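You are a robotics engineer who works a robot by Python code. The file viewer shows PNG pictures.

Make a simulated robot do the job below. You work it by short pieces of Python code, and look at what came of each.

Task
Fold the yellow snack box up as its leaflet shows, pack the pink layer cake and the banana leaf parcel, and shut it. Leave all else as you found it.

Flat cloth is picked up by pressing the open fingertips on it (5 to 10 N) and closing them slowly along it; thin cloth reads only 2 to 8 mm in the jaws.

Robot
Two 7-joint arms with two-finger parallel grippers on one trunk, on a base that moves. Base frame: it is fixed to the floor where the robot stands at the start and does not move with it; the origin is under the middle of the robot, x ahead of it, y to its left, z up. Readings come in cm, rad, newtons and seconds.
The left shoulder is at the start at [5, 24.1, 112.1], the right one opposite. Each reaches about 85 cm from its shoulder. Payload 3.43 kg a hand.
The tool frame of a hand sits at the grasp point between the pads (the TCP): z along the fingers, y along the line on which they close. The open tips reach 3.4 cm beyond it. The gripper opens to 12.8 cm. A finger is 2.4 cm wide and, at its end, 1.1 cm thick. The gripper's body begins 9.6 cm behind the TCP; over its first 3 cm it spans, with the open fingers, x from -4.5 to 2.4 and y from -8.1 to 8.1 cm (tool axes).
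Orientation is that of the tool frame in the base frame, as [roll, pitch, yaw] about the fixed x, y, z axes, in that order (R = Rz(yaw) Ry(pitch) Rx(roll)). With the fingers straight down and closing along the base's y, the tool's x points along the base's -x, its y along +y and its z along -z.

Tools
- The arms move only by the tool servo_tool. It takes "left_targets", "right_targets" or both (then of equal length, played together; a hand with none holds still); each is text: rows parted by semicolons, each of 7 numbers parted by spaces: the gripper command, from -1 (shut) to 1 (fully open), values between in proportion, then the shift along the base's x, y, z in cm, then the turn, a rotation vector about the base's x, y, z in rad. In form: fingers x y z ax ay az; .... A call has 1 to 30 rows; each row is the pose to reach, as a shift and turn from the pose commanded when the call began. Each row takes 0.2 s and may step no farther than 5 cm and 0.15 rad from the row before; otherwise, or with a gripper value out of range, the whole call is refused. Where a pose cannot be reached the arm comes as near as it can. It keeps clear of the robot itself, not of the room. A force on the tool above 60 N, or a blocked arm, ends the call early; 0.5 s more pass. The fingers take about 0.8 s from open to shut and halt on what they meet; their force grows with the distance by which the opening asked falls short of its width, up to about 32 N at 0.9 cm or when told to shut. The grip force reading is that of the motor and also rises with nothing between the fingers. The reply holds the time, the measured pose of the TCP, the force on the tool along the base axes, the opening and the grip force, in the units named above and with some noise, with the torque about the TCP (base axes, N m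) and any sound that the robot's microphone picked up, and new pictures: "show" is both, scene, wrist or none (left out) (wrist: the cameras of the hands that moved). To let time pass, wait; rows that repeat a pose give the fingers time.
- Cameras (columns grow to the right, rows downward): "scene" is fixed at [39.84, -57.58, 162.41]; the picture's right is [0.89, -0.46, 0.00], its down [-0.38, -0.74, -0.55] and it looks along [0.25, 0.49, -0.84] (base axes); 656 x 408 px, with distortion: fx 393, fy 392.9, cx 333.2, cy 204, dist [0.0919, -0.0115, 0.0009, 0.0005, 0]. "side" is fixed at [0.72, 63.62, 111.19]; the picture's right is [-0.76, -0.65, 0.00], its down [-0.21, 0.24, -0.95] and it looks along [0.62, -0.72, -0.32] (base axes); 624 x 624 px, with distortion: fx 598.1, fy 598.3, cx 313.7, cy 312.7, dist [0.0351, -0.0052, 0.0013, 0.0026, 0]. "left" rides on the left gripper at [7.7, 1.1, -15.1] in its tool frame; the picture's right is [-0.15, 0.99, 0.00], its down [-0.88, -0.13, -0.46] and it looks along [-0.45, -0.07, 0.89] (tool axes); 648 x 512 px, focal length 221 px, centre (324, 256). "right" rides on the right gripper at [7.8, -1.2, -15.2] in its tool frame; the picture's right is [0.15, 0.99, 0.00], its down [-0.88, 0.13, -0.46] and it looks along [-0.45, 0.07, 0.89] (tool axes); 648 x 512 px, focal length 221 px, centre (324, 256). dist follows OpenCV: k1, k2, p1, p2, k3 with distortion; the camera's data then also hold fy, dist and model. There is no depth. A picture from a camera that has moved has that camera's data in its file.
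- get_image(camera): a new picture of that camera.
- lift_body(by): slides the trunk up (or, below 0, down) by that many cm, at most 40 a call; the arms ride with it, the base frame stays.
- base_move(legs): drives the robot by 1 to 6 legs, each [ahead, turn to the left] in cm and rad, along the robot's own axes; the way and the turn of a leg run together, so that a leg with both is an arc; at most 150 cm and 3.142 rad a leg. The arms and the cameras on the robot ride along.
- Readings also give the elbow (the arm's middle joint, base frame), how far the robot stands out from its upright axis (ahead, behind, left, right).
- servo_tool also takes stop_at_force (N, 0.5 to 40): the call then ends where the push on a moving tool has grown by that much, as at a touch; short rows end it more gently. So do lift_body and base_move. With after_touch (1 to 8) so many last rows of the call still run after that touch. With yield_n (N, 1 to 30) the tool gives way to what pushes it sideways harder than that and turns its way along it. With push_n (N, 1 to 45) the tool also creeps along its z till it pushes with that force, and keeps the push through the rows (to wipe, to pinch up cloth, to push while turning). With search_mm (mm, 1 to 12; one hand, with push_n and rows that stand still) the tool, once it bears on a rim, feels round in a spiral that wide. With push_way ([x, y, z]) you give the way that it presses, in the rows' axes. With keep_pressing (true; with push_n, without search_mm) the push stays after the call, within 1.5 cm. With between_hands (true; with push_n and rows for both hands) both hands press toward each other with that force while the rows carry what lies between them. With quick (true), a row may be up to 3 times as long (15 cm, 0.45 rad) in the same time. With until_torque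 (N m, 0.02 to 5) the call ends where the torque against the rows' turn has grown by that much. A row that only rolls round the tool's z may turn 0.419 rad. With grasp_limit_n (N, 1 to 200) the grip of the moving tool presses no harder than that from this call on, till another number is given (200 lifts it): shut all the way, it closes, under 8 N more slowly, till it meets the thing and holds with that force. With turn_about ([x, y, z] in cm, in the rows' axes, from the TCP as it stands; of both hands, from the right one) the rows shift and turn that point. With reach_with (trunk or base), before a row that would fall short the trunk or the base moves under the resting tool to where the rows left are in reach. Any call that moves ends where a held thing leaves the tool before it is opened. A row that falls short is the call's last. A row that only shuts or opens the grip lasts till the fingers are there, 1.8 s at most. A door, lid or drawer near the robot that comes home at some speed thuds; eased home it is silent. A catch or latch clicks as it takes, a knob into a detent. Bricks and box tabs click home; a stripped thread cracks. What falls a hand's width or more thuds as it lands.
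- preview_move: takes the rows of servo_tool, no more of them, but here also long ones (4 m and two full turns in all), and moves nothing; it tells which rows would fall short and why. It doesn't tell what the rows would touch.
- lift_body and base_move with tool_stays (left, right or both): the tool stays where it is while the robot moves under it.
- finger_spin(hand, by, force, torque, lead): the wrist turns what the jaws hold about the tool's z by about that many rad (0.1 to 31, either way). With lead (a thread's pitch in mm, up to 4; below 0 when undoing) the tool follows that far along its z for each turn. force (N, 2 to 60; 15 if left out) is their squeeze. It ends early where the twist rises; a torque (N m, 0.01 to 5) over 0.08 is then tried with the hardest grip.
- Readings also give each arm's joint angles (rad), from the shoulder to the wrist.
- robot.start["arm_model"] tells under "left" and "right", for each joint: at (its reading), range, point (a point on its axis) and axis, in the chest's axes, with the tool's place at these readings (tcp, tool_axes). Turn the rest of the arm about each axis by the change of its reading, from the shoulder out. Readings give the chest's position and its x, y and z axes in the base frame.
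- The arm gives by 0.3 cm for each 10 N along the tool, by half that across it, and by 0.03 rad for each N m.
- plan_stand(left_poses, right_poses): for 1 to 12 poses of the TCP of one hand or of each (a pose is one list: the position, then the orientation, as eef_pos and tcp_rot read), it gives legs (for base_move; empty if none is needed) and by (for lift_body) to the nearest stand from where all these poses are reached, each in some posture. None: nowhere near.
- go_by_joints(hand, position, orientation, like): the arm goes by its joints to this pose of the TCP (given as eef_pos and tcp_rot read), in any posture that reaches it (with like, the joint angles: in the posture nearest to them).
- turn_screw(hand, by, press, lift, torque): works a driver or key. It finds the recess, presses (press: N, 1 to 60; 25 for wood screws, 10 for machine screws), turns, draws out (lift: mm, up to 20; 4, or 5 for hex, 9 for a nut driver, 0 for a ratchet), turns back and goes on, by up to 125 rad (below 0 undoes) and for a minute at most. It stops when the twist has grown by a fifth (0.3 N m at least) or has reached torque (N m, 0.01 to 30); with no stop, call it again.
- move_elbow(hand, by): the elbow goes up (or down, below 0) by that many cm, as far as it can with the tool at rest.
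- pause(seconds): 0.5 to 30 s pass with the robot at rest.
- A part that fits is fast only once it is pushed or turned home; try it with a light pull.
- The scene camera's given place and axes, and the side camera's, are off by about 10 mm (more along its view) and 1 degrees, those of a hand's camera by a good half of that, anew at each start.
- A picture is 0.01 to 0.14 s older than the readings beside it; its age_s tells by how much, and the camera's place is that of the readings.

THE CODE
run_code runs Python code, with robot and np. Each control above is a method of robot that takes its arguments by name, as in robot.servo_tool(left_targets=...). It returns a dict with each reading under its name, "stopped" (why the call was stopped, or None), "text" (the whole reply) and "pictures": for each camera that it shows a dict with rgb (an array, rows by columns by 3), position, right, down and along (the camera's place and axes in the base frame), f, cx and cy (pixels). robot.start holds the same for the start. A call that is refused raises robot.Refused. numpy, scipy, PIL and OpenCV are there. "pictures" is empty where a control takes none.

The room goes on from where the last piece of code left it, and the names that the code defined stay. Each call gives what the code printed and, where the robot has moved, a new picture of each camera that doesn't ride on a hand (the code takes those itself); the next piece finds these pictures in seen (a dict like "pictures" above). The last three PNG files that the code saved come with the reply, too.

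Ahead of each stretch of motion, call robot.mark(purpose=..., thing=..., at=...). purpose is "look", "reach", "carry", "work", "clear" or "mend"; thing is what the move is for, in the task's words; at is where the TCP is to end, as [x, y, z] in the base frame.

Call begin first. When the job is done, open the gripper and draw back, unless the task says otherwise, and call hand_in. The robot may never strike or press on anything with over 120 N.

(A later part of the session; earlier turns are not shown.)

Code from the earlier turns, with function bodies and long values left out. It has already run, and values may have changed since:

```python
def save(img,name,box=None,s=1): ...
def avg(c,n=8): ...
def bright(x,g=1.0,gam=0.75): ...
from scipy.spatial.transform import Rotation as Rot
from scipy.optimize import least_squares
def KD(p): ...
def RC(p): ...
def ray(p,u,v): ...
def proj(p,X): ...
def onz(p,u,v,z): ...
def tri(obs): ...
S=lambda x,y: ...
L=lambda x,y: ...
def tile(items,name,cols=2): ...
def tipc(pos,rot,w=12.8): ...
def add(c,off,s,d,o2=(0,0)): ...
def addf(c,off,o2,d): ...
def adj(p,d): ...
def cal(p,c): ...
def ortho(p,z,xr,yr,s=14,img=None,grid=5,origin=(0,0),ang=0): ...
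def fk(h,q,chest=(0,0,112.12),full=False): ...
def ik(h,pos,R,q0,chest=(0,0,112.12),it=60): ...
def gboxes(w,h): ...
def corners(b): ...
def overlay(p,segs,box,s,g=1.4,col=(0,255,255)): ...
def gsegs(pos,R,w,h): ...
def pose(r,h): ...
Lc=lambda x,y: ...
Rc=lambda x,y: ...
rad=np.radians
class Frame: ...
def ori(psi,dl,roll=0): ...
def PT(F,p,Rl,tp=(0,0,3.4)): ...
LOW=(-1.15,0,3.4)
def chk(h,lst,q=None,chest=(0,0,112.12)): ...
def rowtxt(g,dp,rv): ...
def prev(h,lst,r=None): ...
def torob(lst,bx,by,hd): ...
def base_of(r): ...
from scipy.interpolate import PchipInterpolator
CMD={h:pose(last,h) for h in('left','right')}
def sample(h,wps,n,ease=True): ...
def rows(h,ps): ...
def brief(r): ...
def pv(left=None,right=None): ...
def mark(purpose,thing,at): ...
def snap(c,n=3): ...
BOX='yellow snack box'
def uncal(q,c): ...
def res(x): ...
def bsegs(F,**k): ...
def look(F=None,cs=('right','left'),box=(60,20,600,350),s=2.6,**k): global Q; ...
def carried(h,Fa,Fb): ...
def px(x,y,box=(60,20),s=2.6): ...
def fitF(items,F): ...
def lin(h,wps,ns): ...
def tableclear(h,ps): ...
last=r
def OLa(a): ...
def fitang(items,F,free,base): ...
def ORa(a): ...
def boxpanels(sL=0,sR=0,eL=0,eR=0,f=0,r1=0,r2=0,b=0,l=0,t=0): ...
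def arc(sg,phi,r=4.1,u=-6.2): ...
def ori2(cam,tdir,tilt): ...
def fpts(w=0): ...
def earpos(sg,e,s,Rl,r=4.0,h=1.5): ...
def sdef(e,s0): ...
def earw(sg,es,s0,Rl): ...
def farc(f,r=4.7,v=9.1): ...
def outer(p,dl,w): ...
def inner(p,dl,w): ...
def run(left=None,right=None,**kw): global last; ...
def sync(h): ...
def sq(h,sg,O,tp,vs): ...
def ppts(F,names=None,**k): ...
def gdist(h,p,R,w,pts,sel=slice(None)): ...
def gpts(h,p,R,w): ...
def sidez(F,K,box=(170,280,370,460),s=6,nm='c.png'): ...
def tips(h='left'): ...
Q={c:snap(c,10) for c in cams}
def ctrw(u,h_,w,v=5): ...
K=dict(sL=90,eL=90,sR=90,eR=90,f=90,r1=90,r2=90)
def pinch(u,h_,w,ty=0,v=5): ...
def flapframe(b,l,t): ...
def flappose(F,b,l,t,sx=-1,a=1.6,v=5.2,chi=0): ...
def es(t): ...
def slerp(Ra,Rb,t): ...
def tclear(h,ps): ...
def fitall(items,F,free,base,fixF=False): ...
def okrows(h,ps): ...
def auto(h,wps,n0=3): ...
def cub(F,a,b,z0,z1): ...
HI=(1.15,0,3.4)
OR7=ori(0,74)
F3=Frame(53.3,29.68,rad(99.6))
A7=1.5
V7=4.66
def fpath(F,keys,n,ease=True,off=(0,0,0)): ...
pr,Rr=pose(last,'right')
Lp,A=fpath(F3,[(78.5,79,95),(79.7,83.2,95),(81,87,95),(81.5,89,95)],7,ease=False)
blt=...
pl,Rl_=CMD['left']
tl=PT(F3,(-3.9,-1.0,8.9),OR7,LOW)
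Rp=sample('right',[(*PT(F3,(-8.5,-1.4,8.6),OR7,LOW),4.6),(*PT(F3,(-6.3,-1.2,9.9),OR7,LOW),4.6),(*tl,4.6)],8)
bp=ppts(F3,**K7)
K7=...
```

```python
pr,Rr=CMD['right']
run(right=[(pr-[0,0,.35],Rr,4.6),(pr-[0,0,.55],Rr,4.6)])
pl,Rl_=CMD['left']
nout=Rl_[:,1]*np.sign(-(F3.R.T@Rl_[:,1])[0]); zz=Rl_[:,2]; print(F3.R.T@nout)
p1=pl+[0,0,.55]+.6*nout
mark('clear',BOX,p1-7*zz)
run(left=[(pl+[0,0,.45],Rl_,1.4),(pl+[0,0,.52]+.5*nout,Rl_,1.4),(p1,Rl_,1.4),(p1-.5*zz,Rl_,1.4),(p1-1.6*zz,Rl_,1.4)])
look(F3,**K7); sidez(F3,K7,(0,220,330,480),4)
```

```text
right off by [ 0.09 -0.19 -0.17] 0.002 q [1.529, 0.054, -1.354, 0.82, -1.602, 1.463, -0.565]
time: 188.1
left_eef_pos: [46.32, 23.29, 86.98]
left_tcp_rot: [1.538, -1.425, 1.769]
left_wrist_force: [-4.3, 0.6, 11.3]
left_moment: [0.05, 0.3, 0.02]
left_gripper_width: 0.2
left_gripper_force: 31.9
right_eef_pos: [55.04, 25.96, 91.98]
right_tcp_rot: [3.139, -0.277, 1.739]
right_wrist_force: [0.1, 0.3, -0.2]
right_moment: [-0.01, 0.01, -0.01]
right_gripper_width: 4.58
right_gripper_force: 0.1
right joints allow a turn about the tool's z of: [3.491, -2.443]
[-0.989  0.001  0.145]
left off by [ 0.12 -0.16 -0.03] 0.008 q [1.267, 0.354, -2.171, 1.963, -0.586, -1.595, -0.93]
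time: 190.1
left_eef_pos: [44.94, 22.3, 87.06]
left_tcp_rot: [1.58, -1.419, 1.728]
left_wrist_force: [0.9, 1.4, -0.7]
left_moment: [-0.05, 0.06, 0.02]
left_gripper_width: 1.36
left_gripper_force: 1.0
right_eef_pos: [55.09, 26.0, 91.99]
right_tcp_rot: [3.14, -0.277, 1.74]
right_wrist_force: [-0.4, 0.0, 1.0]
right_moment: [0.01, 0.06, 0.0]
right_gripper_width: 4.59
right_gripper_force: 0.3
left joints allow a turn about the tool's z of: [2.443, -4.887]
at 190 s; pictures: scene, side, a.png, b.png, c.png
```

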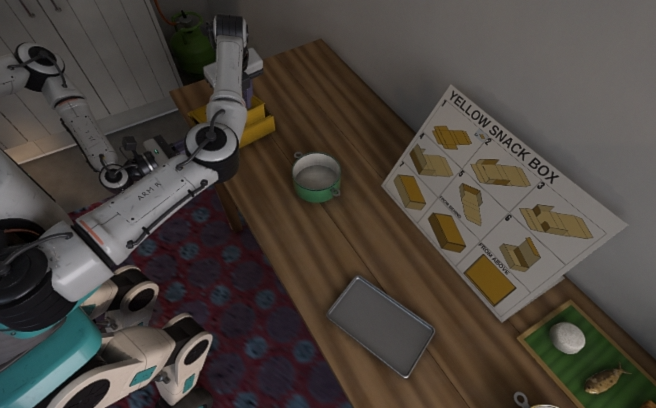

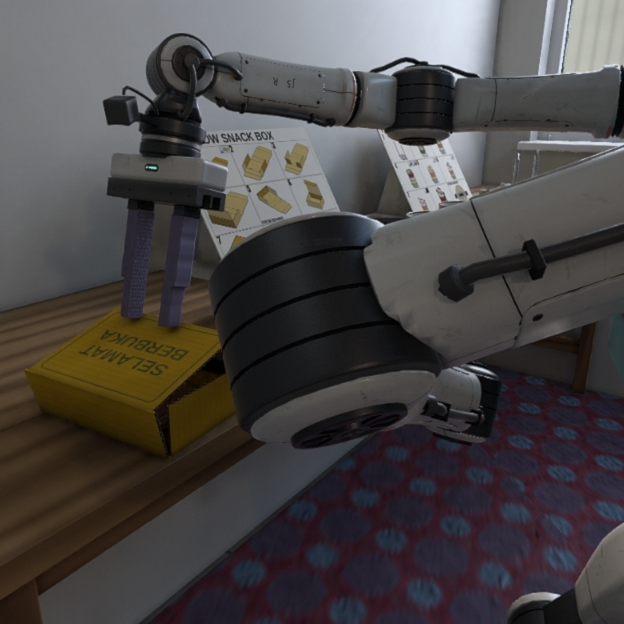

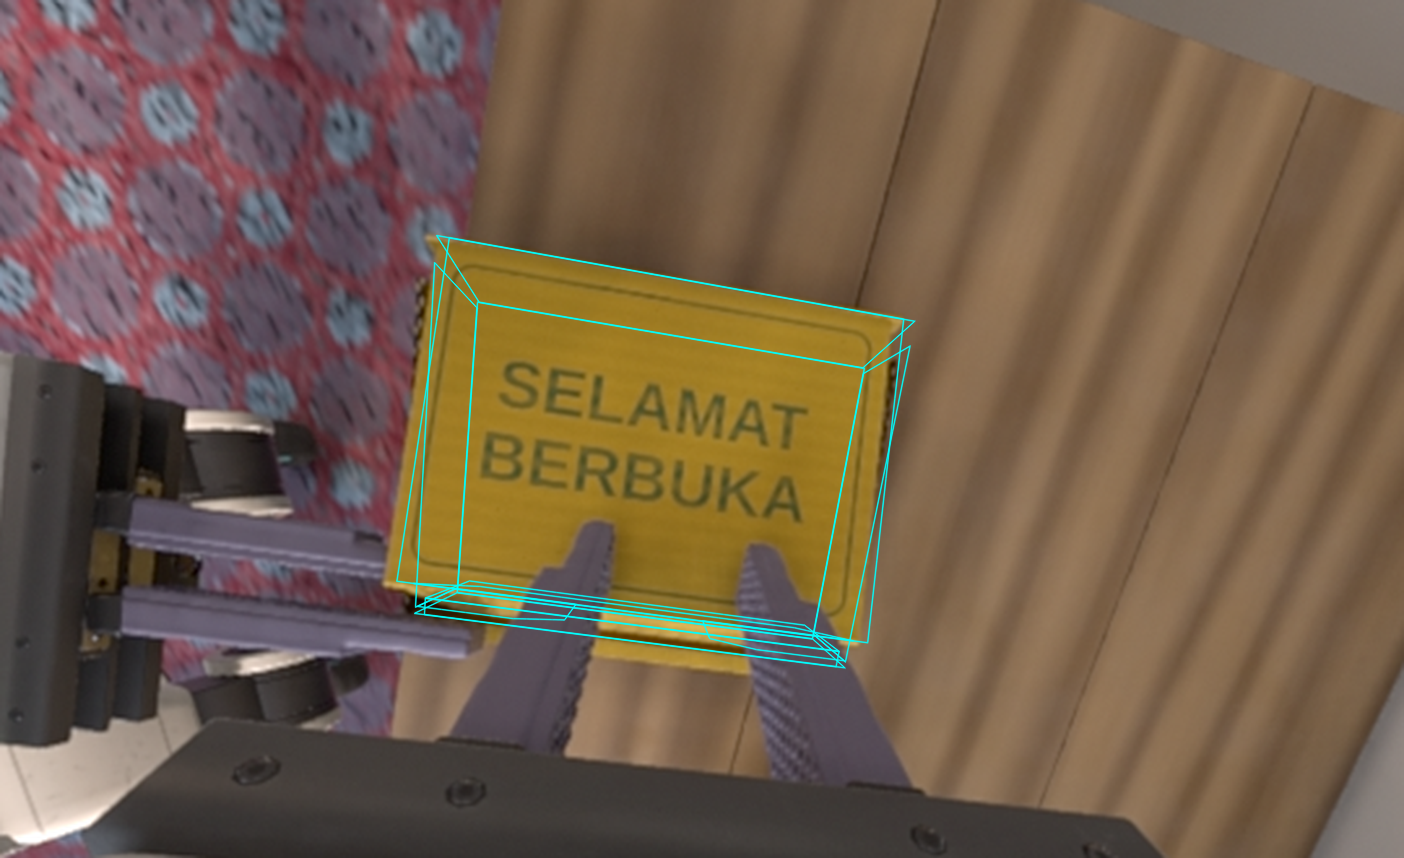

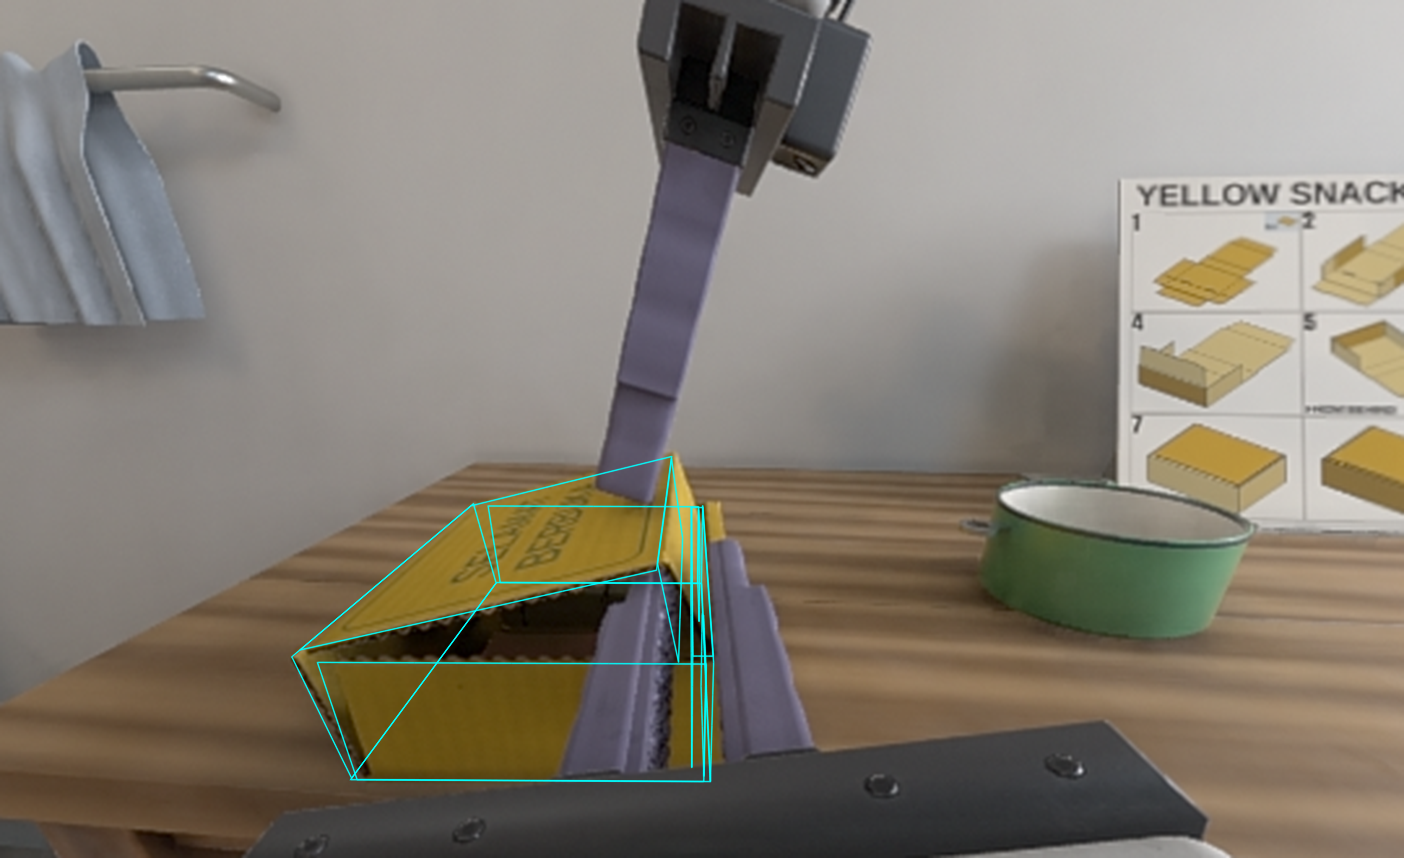

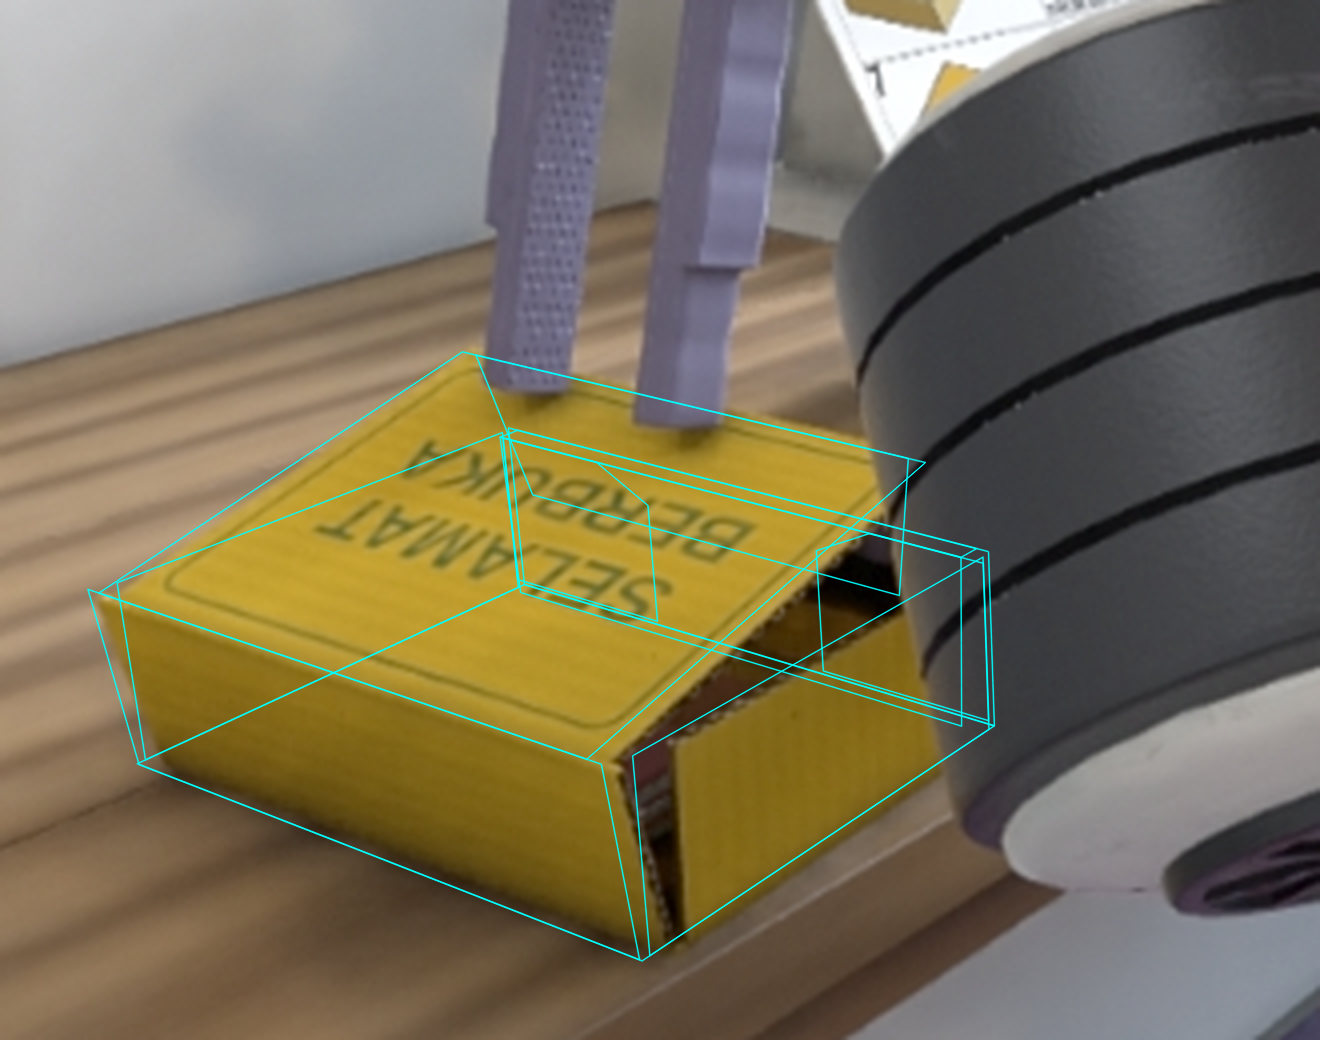

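```python
pl,Rl_=CMD['left']
run(left=sample('left',[(pl-5*zz,Rl_,1.4)],4))
pr,Rr=CMD['right']
U=F3.R[:,0]
mark('work',BOX,pr-[0,0,2.8]-.8*U)
run(right=[(pr-np.array([0,0,2.7])*t-.8*U*t,Rr,4.6) for t in(.15,.35,.55,.75,.9,1)],stop_at_force=10)
print('R low',F3.l(pose(last,'right')[0]+pose(last,'right')[1]@LOW))
look(None); sidez(None,K7,(0,220,330,480),4)
```

```text
left off by [ 0.07 -0.11  0.02] 0.01 q [1.121, 0.443, -2.11, 2.1, -0.737, -1.653, -1.072]
time: 191.3
left_eef_pos: [39.96, 21.52, 87.09]
left_tcp_rot: [1.583, -1.417, 1.724]
left_wrist_force: [-0.3, -0.2, 1.0]
left_moment: [0.01, -0.03, 0.03]
left_gripper_width: 1.35
left_gripper_force: 0.0
right_eef_pos: [55.04, 26.08, 92.08]
right_tcp_rot: [3.138, -0.277, 1.74]
right_wrist_force: [-0.1, 1.0, 0.4]
right_moment: [0.01, 0.02, 0.01]
right_gripper_width: 4.58
right_gripper_force: 0.0
left joints allow a turn about the tool's z of: [2.443, -4.712]
right off by [-0.07 -0.05 -0.07] 0.002 q [1.485, 0.089, -1.37, 0.869, -1.618, 1.426, -0.559]
time: 193.6
left_eef_pos: [40.0, 21.51, 87.07]
left_tcp_rot: [1.575, -1.42, 1.734]
left_wrist_force: [-0.4, -0.1, 0.6]
left_moment: [-0.01, -0.01, -0.01]
left_gripper_width: 1.35
left_gripper_force: 0.1
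right_eef_pos: [55.01, 25.31, 89.38]
right_tcp_rot: [3.138, -0.277, 1.74]
right_wrist_force: [0.8, 1.0, 1.3]
right_moment: [0.01, 0.03, 0.0]
right_gripper_width: 4.58
right_gripper_force: 0.0
right joints allow a turn about the tool's z of: [3.491, -2.443]
R low [-4.77  -0.97   5.695]
at 194 s; pictures: scene, side, a.png, b.png, c.png
```

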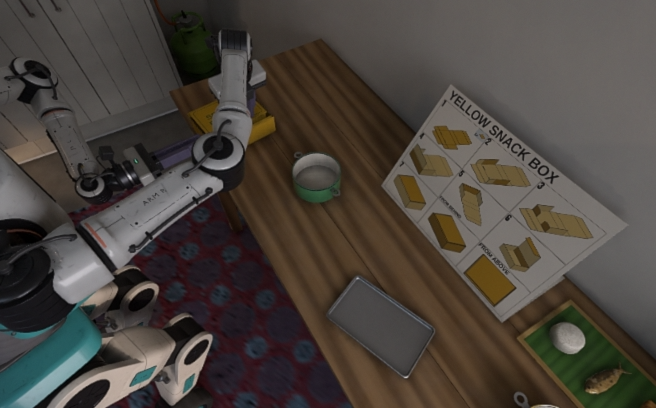

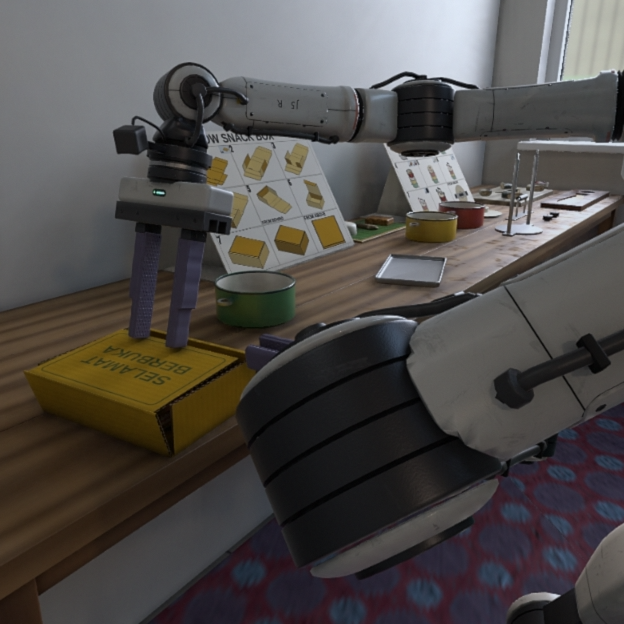

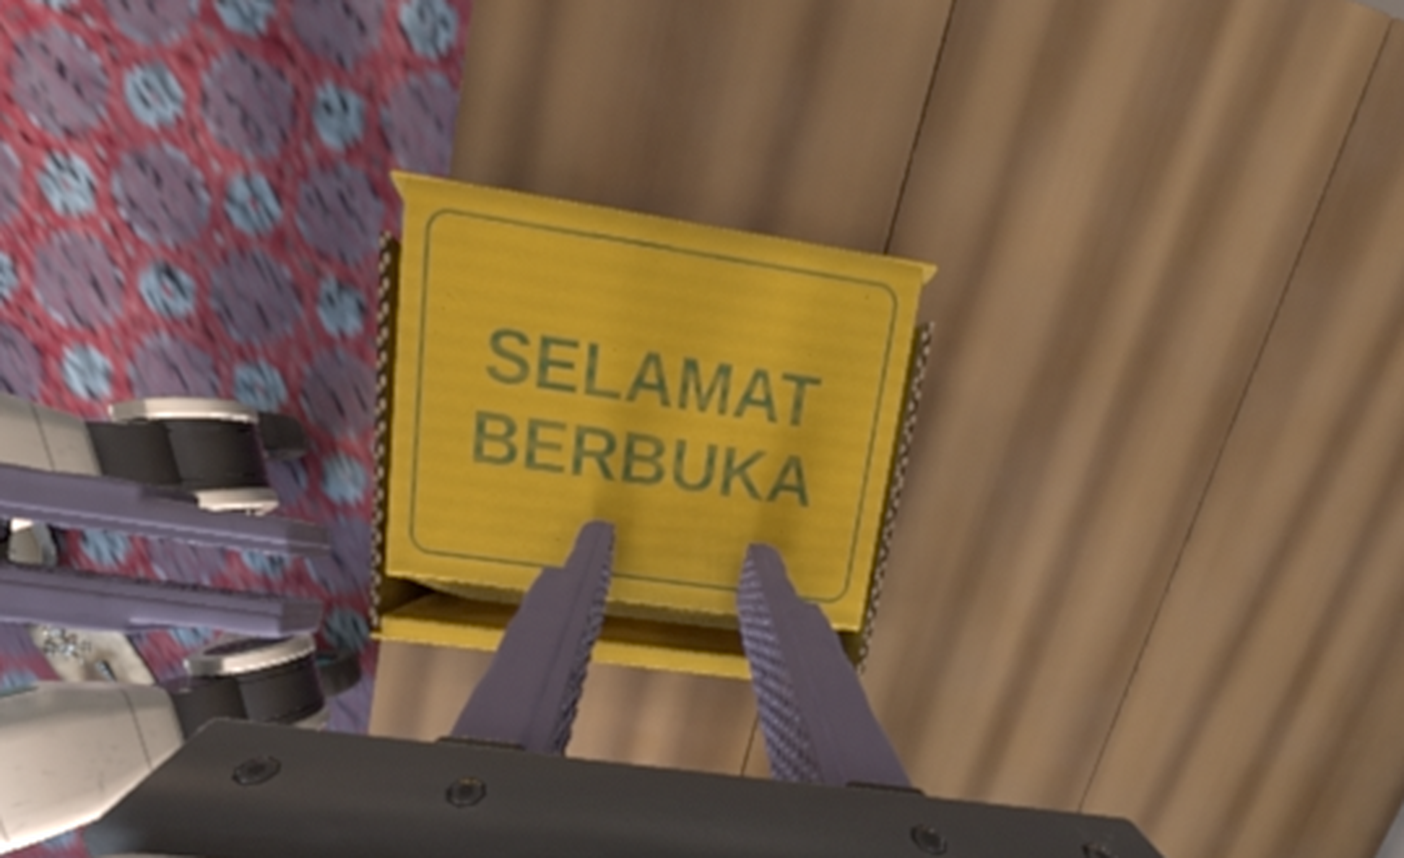

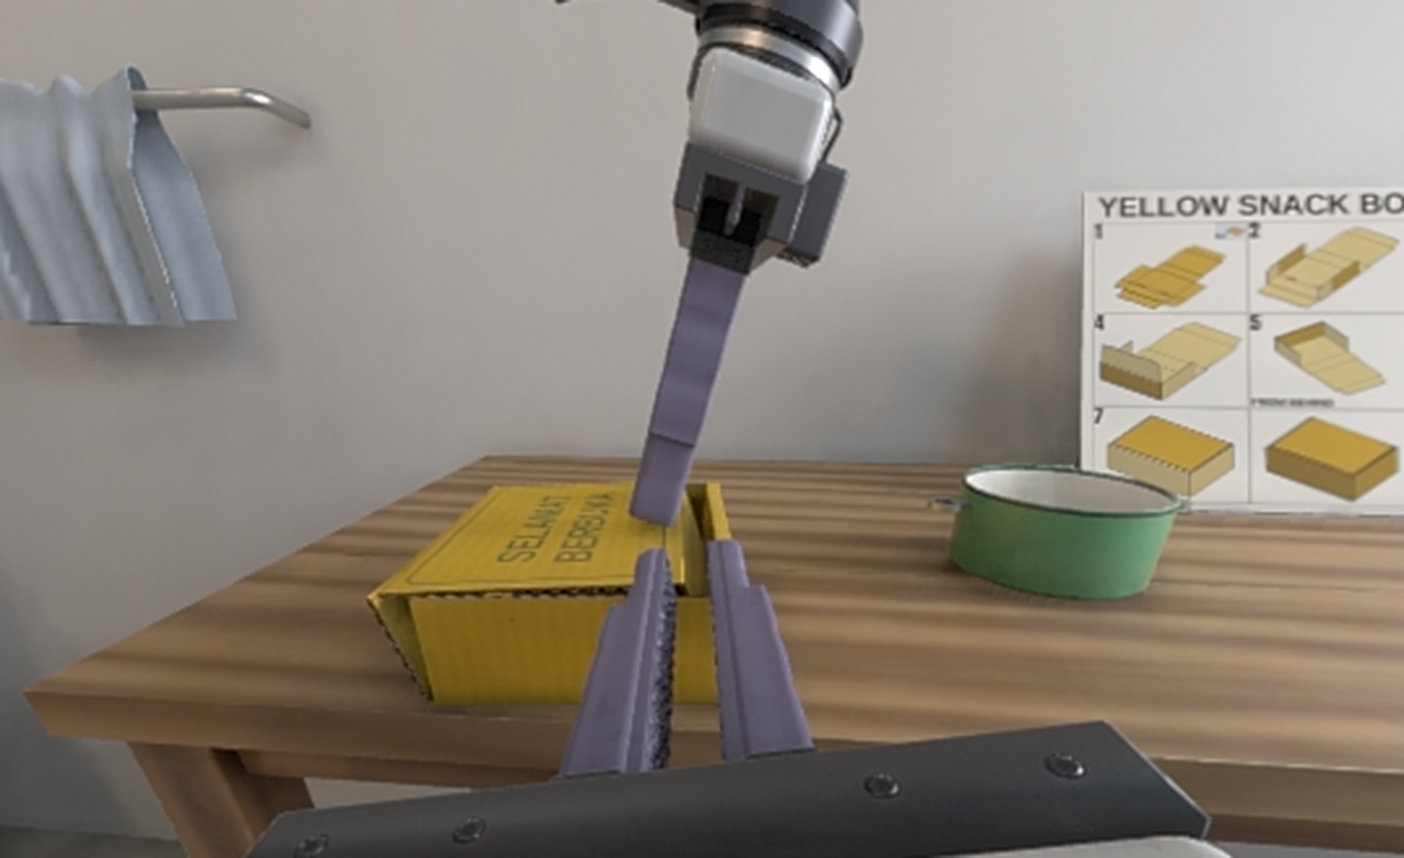

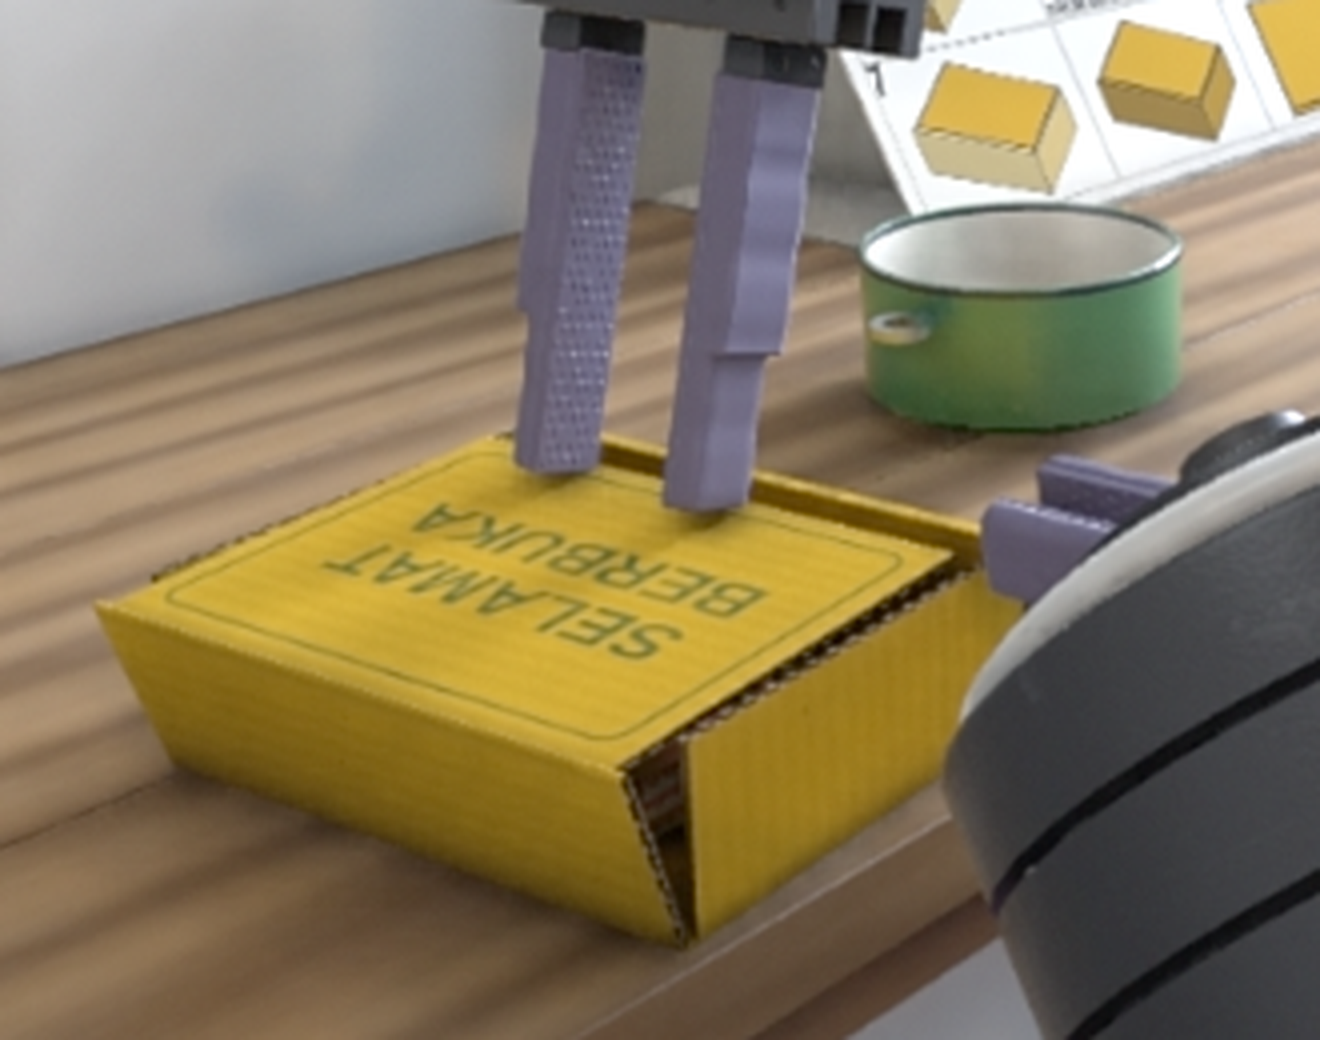

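```python
S4=lambda x,y:(x/4,220+y/4)
F4,K4=fitall([('right',(392,172),'back',2),('right',(936,267),'back',3),('right',(386,574),'lid',2),('right',(861,631),'lid',3),('right',(388,234),'sL',2),('right',(928,323),'sR',2),('right',(371,635),'front',2),
 ('left',(368,598),'back',2),('left',(430,701),'floor',2),('left',(408,598),'sL',2),('left',(719,484),'front',3),('side',S4(690,947),'floor',2),('side',S4(620,772),'back',2),('side',S4(96,605),'back',3),('side',S4(686,740),'sL',2),('side',S4(950,552),'lid',2)],F3,['b','l'],dict(K7,t=73))
print(F4.l(pose(last,'right')[0]+pose(last,'right')[1]@LOW))
for p in[(430,594),(420,612),(420,640),(680,645),(680,670)]: print(F4.l(onz(Q['right'],*px(*p),85.5)))
save(overlay(Q['right'],bsegs(F4,**K4),(180,60,450,300),4.5,1.1),'a.png'); save(overlay(Q['left'],bsegs(F4,**K4),(180,170,380,310),6,1.2),'b.png')
```

```text
[52.996 28.731 80.1  ] 100.3 {'b': np.float64(73.7), 'l': np.float64(103.5)} res [ 0.4  0.9  0.4  1.1 -0.2 -1.5  0.  -1.3  0.1  0.1  0.3  0.7  1.5 -1.3  0.4  2.   0.4  2.6  1.4  2.1 -1.5  0.9 -0.1  0.   0.8  1.   0.5 -0.7 -1.2  0.9  0.4
 -0.3]
[-3.902 -1.382  5.695]
[-5.121  7.256  5.4  ]
[-5.832  7.579  5.4  ]
[-6.886  7.533  5.4  ]
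[-5.941 -2.016  5.4  ]
[-6.918 -2.145  5.4  ]
at 194 s; pictures: a.png, b.png
```

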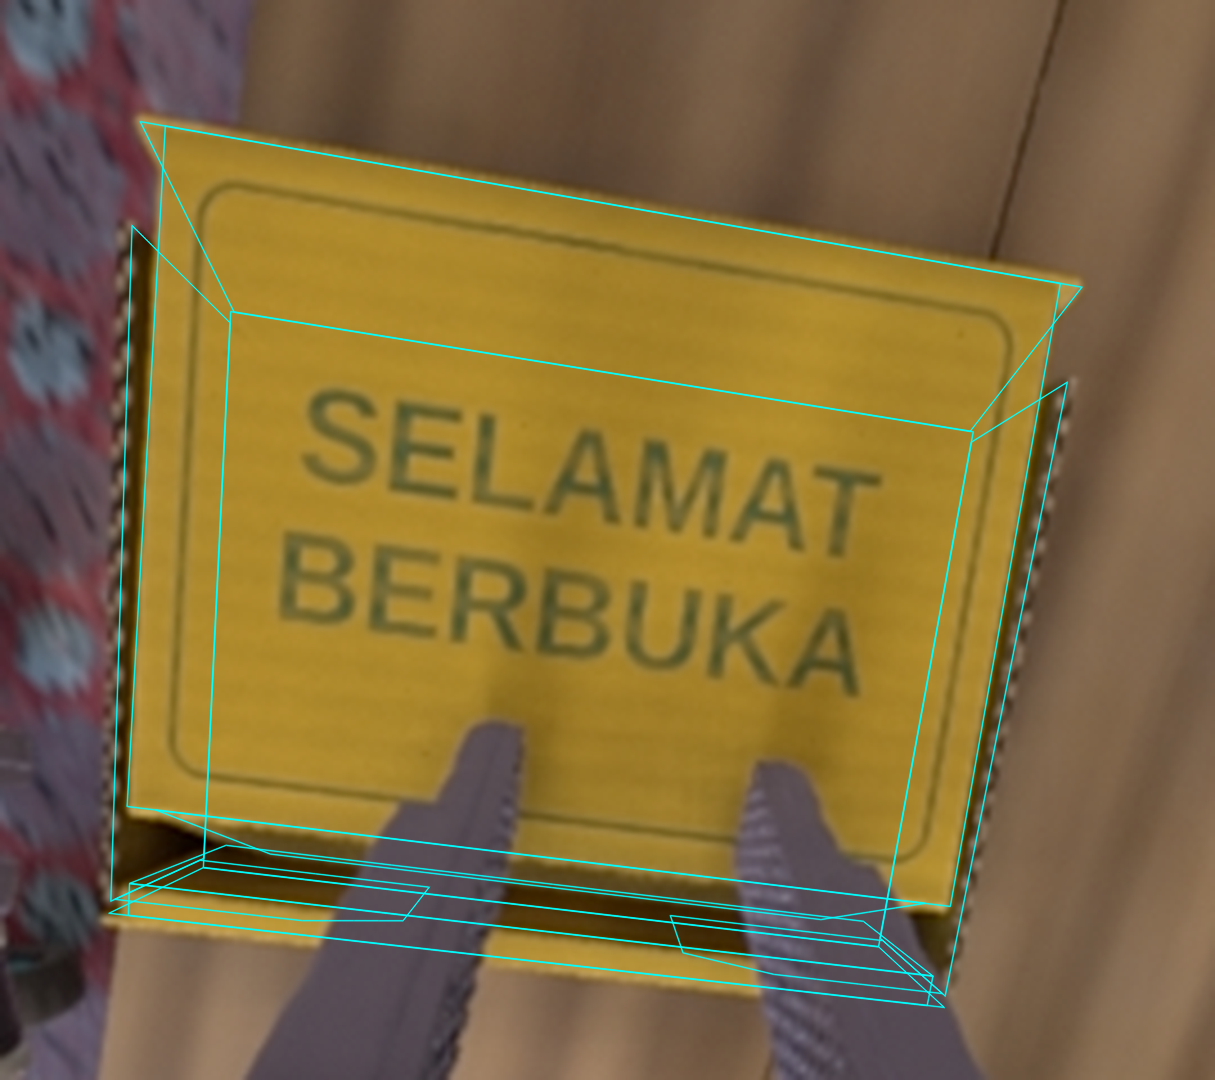

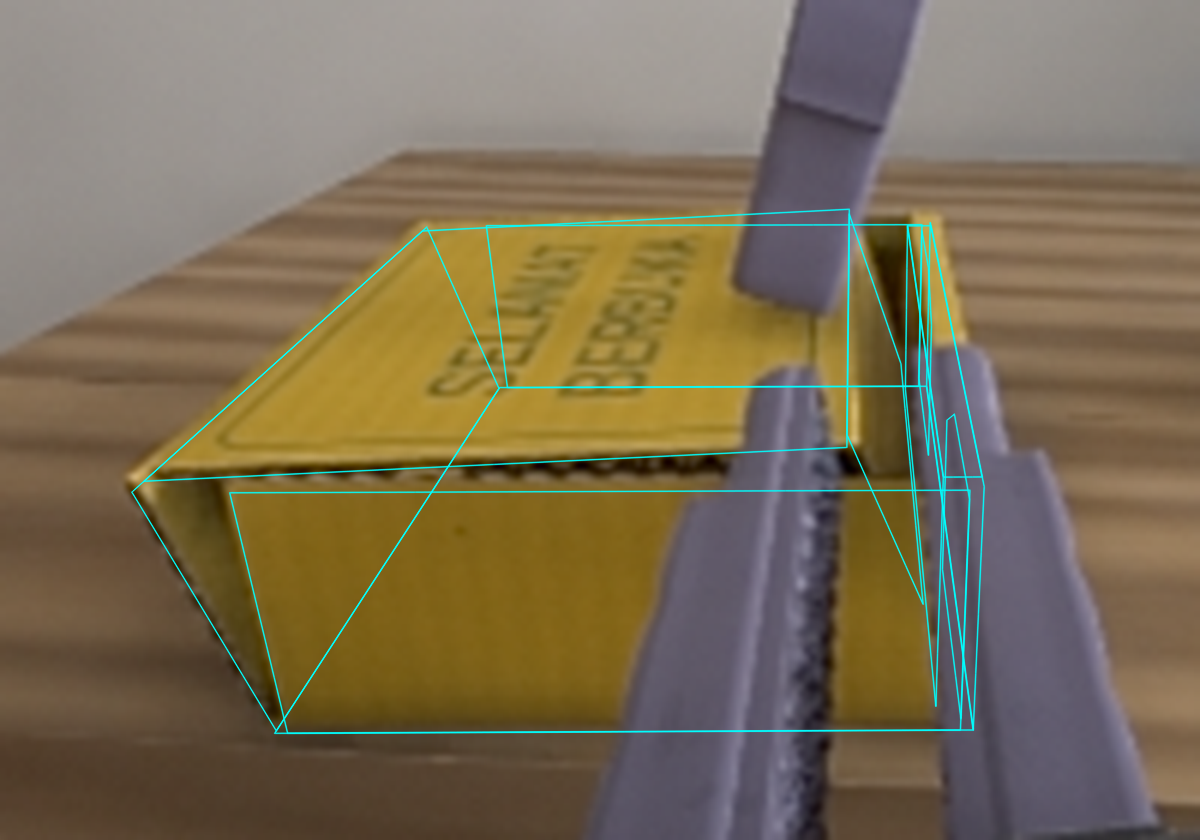

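```python
sync('left'); sync('right')
OL8=ori(-98,0); OR8=ori(0,80)
lb=PT(F4,(10.4,1.0,4.7),OL8)
Lp=sample('left',[(*PT(F4,(4,12.2,6.2),ori(-94,0)),.6),(*PT(F4,(10.8,11,5.0),OL8),0),(*PT(F4,(11.7,6,4.7),OL8),0),(*lb,0)],14)
rb=PT(F4,(-6.3,0,5.7),OR8,LOW)
Rp=sample('right',[(*PT(F4,(-3.95,-1.35,6.15),ori(-.5,74.5),LOW),4.6),(*PT(F4,(-6.1,-.1,6.1),OR8,LOW),4.6),(*rb,4.6)],8)
Rp=[(*PT(F4,(-3.92,-1.38,6.05),ori(-.7,74),LOW),4.6)]+Rp[1:]
Rp=[(*CMD['right'],4.6)]*6+Rp
bp=ppts(F4,**K4)
print([float(gdist('left',*a,bp).min()) for a in Lp],tclear('left',Lp),[float(gdist('right',*a,bp).min()) for a in Rp])
if okrows('left',Lp) and pv(Lp,Rp) and min(gdist('left',*a,bp).min() for a in Lp)>.6:
    mark('reach',BOX,lb[0]); run(Lp,Rp)
    look(F4,**K4); sidez(F4,K4,(0,220,330,480),4)
```

```text
[1.9, 2.3, 2.7, 3.0, 3.0, 2.6, 2.3, 2.3, 2.3, 2.4, 2.2, 1.8, 1.4, 1.0] 3.5 [0.1, 0.1, 0.1, 0.1, 0.1, 0.1, 0.4, 0.4, 0.3, 0.4, 0.5, 0.6, 0.6, 0.2]
preview: every row is in reach
left off by [ 0.02  0.11 -0.06] 0.005 q [1.206, 0.829, -2.04, 1.761, -1.026, -0.96, -0.747]
right off by [ 0.22 -0.13  0.21] 0.007 q [1.504, 0.115, -1.407, 0.944, -1.628, 1.506, -0.503]
time: 196.7
left_eef_pos: [46.78, 38.76, 84.74]
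left_tcp_rot: [-0.476, -1.568, -2.63]
left_wrist_force: [-0.3, 0.9, 0.1]
left_moment: [-0.02, -0.03, 0.05]
left_gripper_width: 0.0
left_gripper_force: 24.9
right_eef_pos: [54.24, 22.94, 89.56]
right_tcp_rot: [-3.14, -0.177, 1.744]
right_wrist_force: [0.6, -1.8, 1.1]
right_moment: [-0.04, -0.05, -0.04]
right_gripper_width: 4.59
right_gripper_force: 0.7
left joints allow a turn about the tool's z of: [2.443, -4.014]
right joints allow a turn about the tool's z of: [3.491, -2.443]
at 197 s; pictures: scene, side, a.png, b.png, c.png
```

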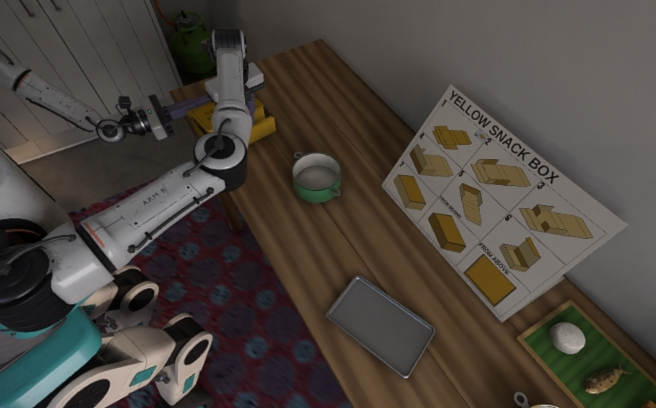

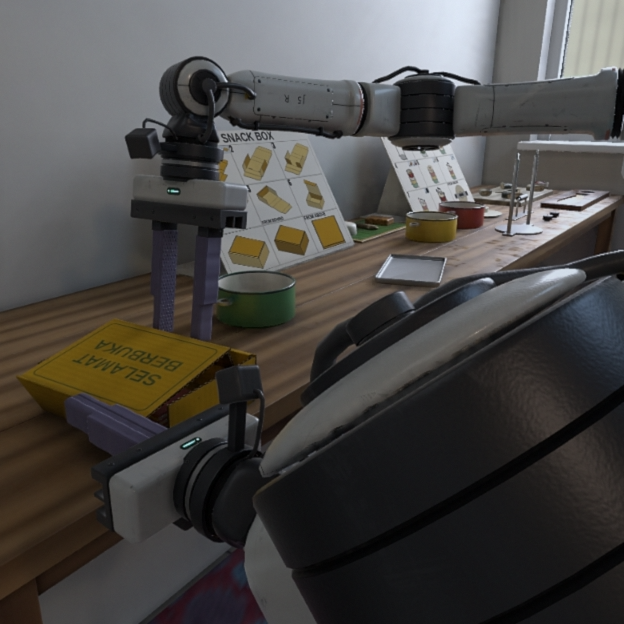

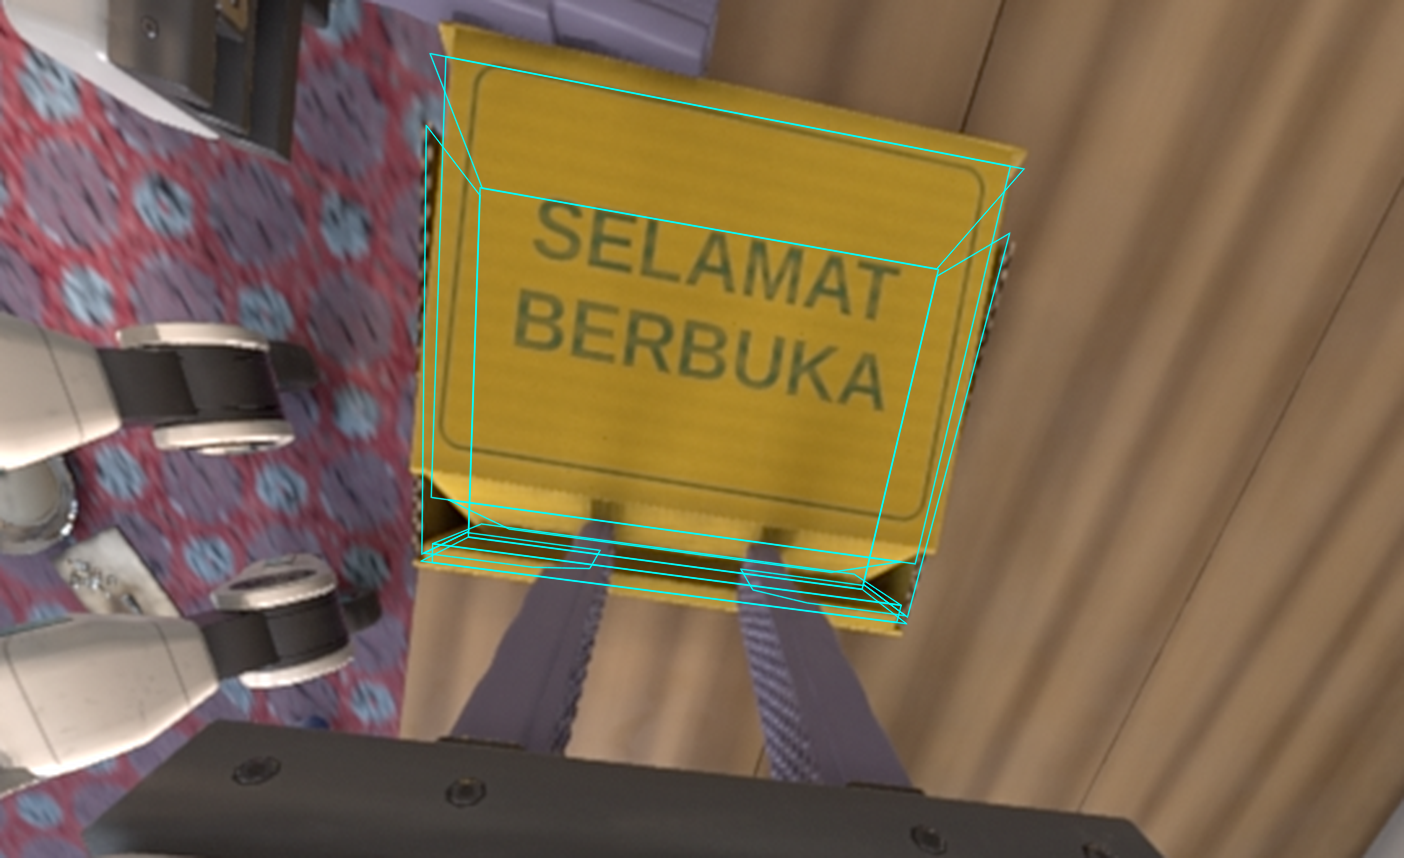

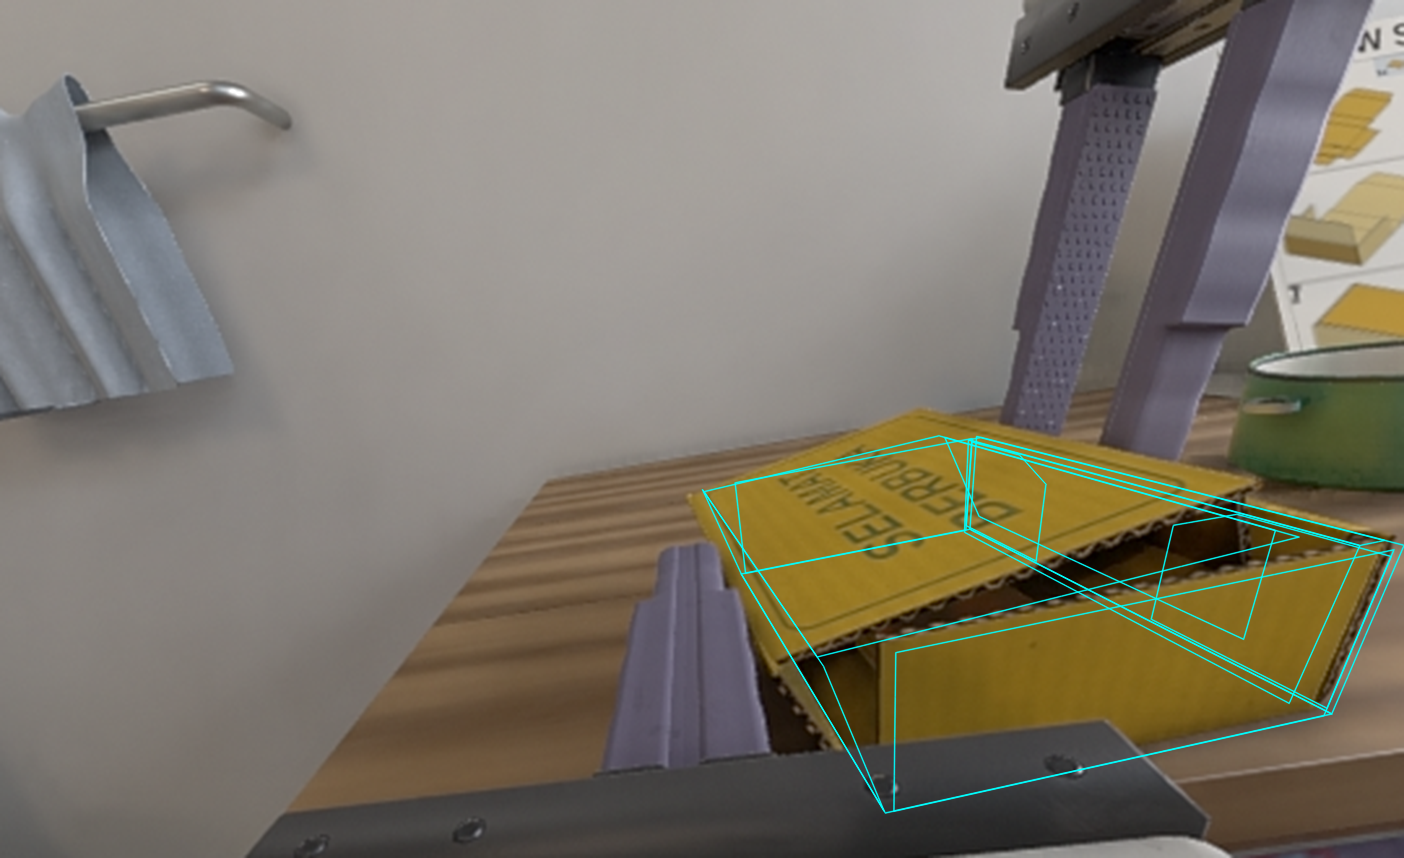

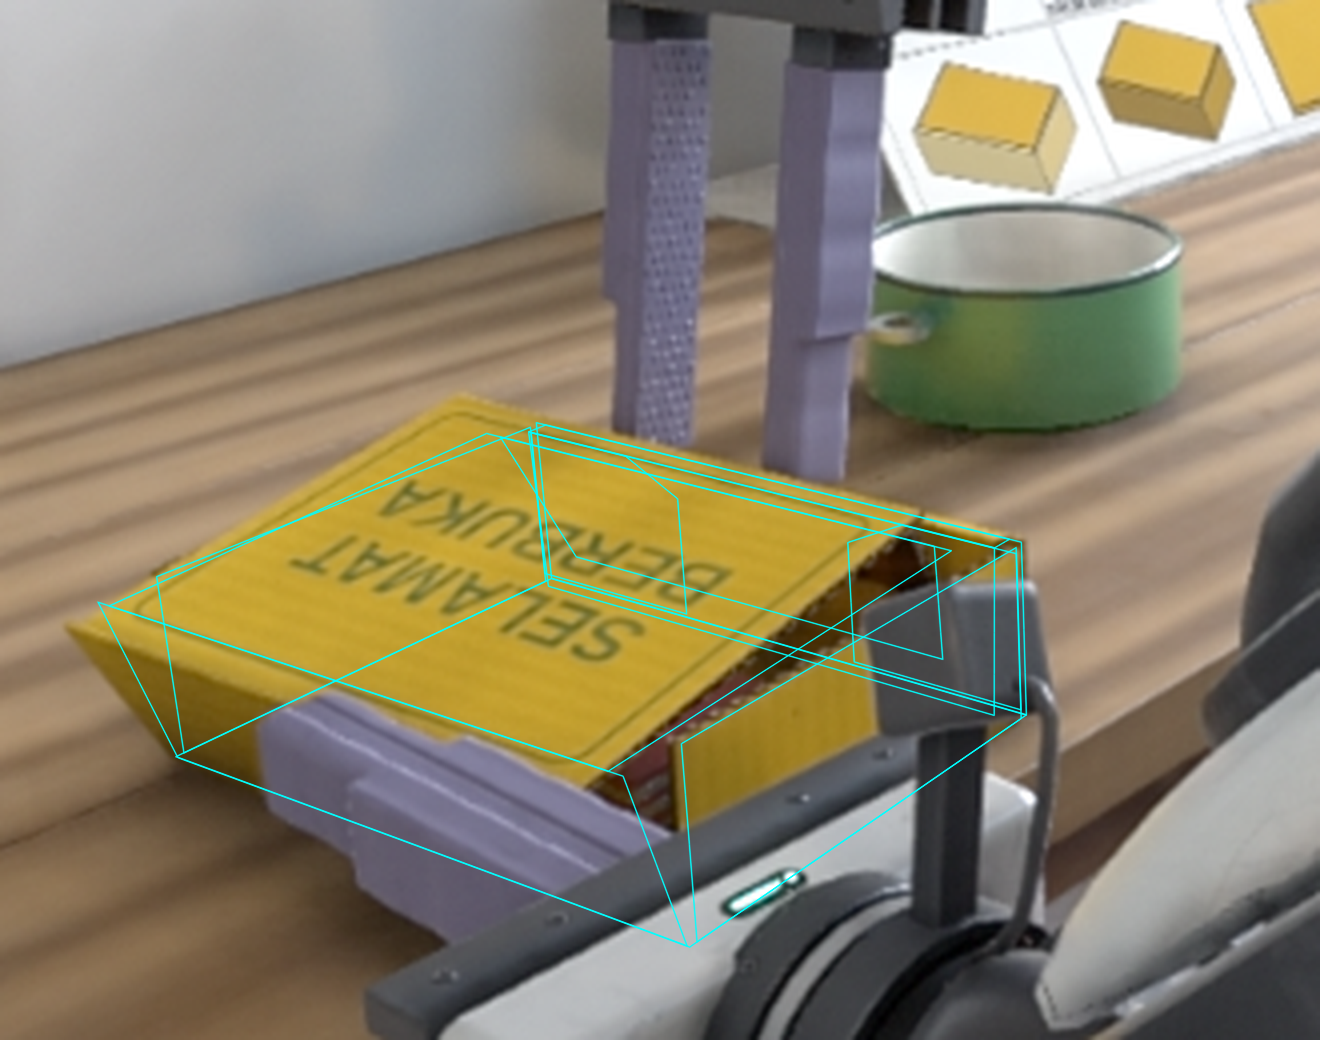

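```python
F5,K5=fitall([('right',(440,23),'back',2),('right',(1026,150),'back',3),('right',(413,467),'lid',2),('right',(936,550),'lid',3),('right',(430,126),'sL',2),('right',(1014,242),'sR',2),('right',(416,562),'front',2),('right',(903,632),'front',3),('right',(470,516),'flap',2),('right',(858,576),'flap',3),
 ('left',(770,664),'back',2),('left',(689,496),'back',3),('left',(878,641),'sL',2),('left',(1392,538),'front',2),('left',(1252,486),'lid',2),('left',(920,409),'lid',3),('side',S4(66,626),'back',3),('side',S4(673,742),'sL',2),('side',S4(920,514),'lid',2),('side',S4(455,394),'lid',3)],F4,['b','l','t'],K4)
pr,Rr=pose(last,'right'); pl,Rl_=pose(last,'left')
print('R low',F5.l(pr+Rr@LOW),'hi',F5.l(pr+Rr@HI),'L tip',F5.l(pl+3.4*Rl_[:,2]))
Pc,d=flapframe(K5['b'],K5['l'],K5['t']); print(Pc,Pc+4.5*d,boxpanels(**K5)['back'][2])
bp=ppts(F5,**K5); print(gdist('left',pl,Rl_,0,bp),gdist('right',pr,Rr,4.6,bp))
save(overlay(Q['right'],bsegs(F5,**K5),(190,15,470,280),4.2,1.1),'a.png')
```

```text
[53.141 28.718 80.1  ] 99.0 {'b': np.float64(63.0), 'l': np.float64(105.4), 't': np.float64(72.0)} res [ 3.1 -2.   3.1  0.3  0.6 -2.9  3.  -1.3  2.4 -2.1  0.7  0.6  1.8 -2.1  0.6 -0.9 10.7  2.  -4.7  0.   2.4  6.4  0.3  0.5  2.2  2.8  2.5  3.4  5.2 -0.3  0.8
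 -0.5  0.3 -0.9 -1.6  0.4 -1.1 -0.5  0.  -0.3]
R low [-6.412 -0.187  5.911] hi [-4.148 -0.15   6.316] L tip [10.501  1.341  4.648]
[-3.185  0.     7.374] [-5.41   0.     3.462] [9.254 9.12  4.81 ]
[ 1.2  1.8  0.2  0.1  5.4  8.4 11.2 13.8] [ 0.4  3.8  0.3  3.7 12.1 15.1 16.8 20.5]
at 197 s; pictures: a.png
```

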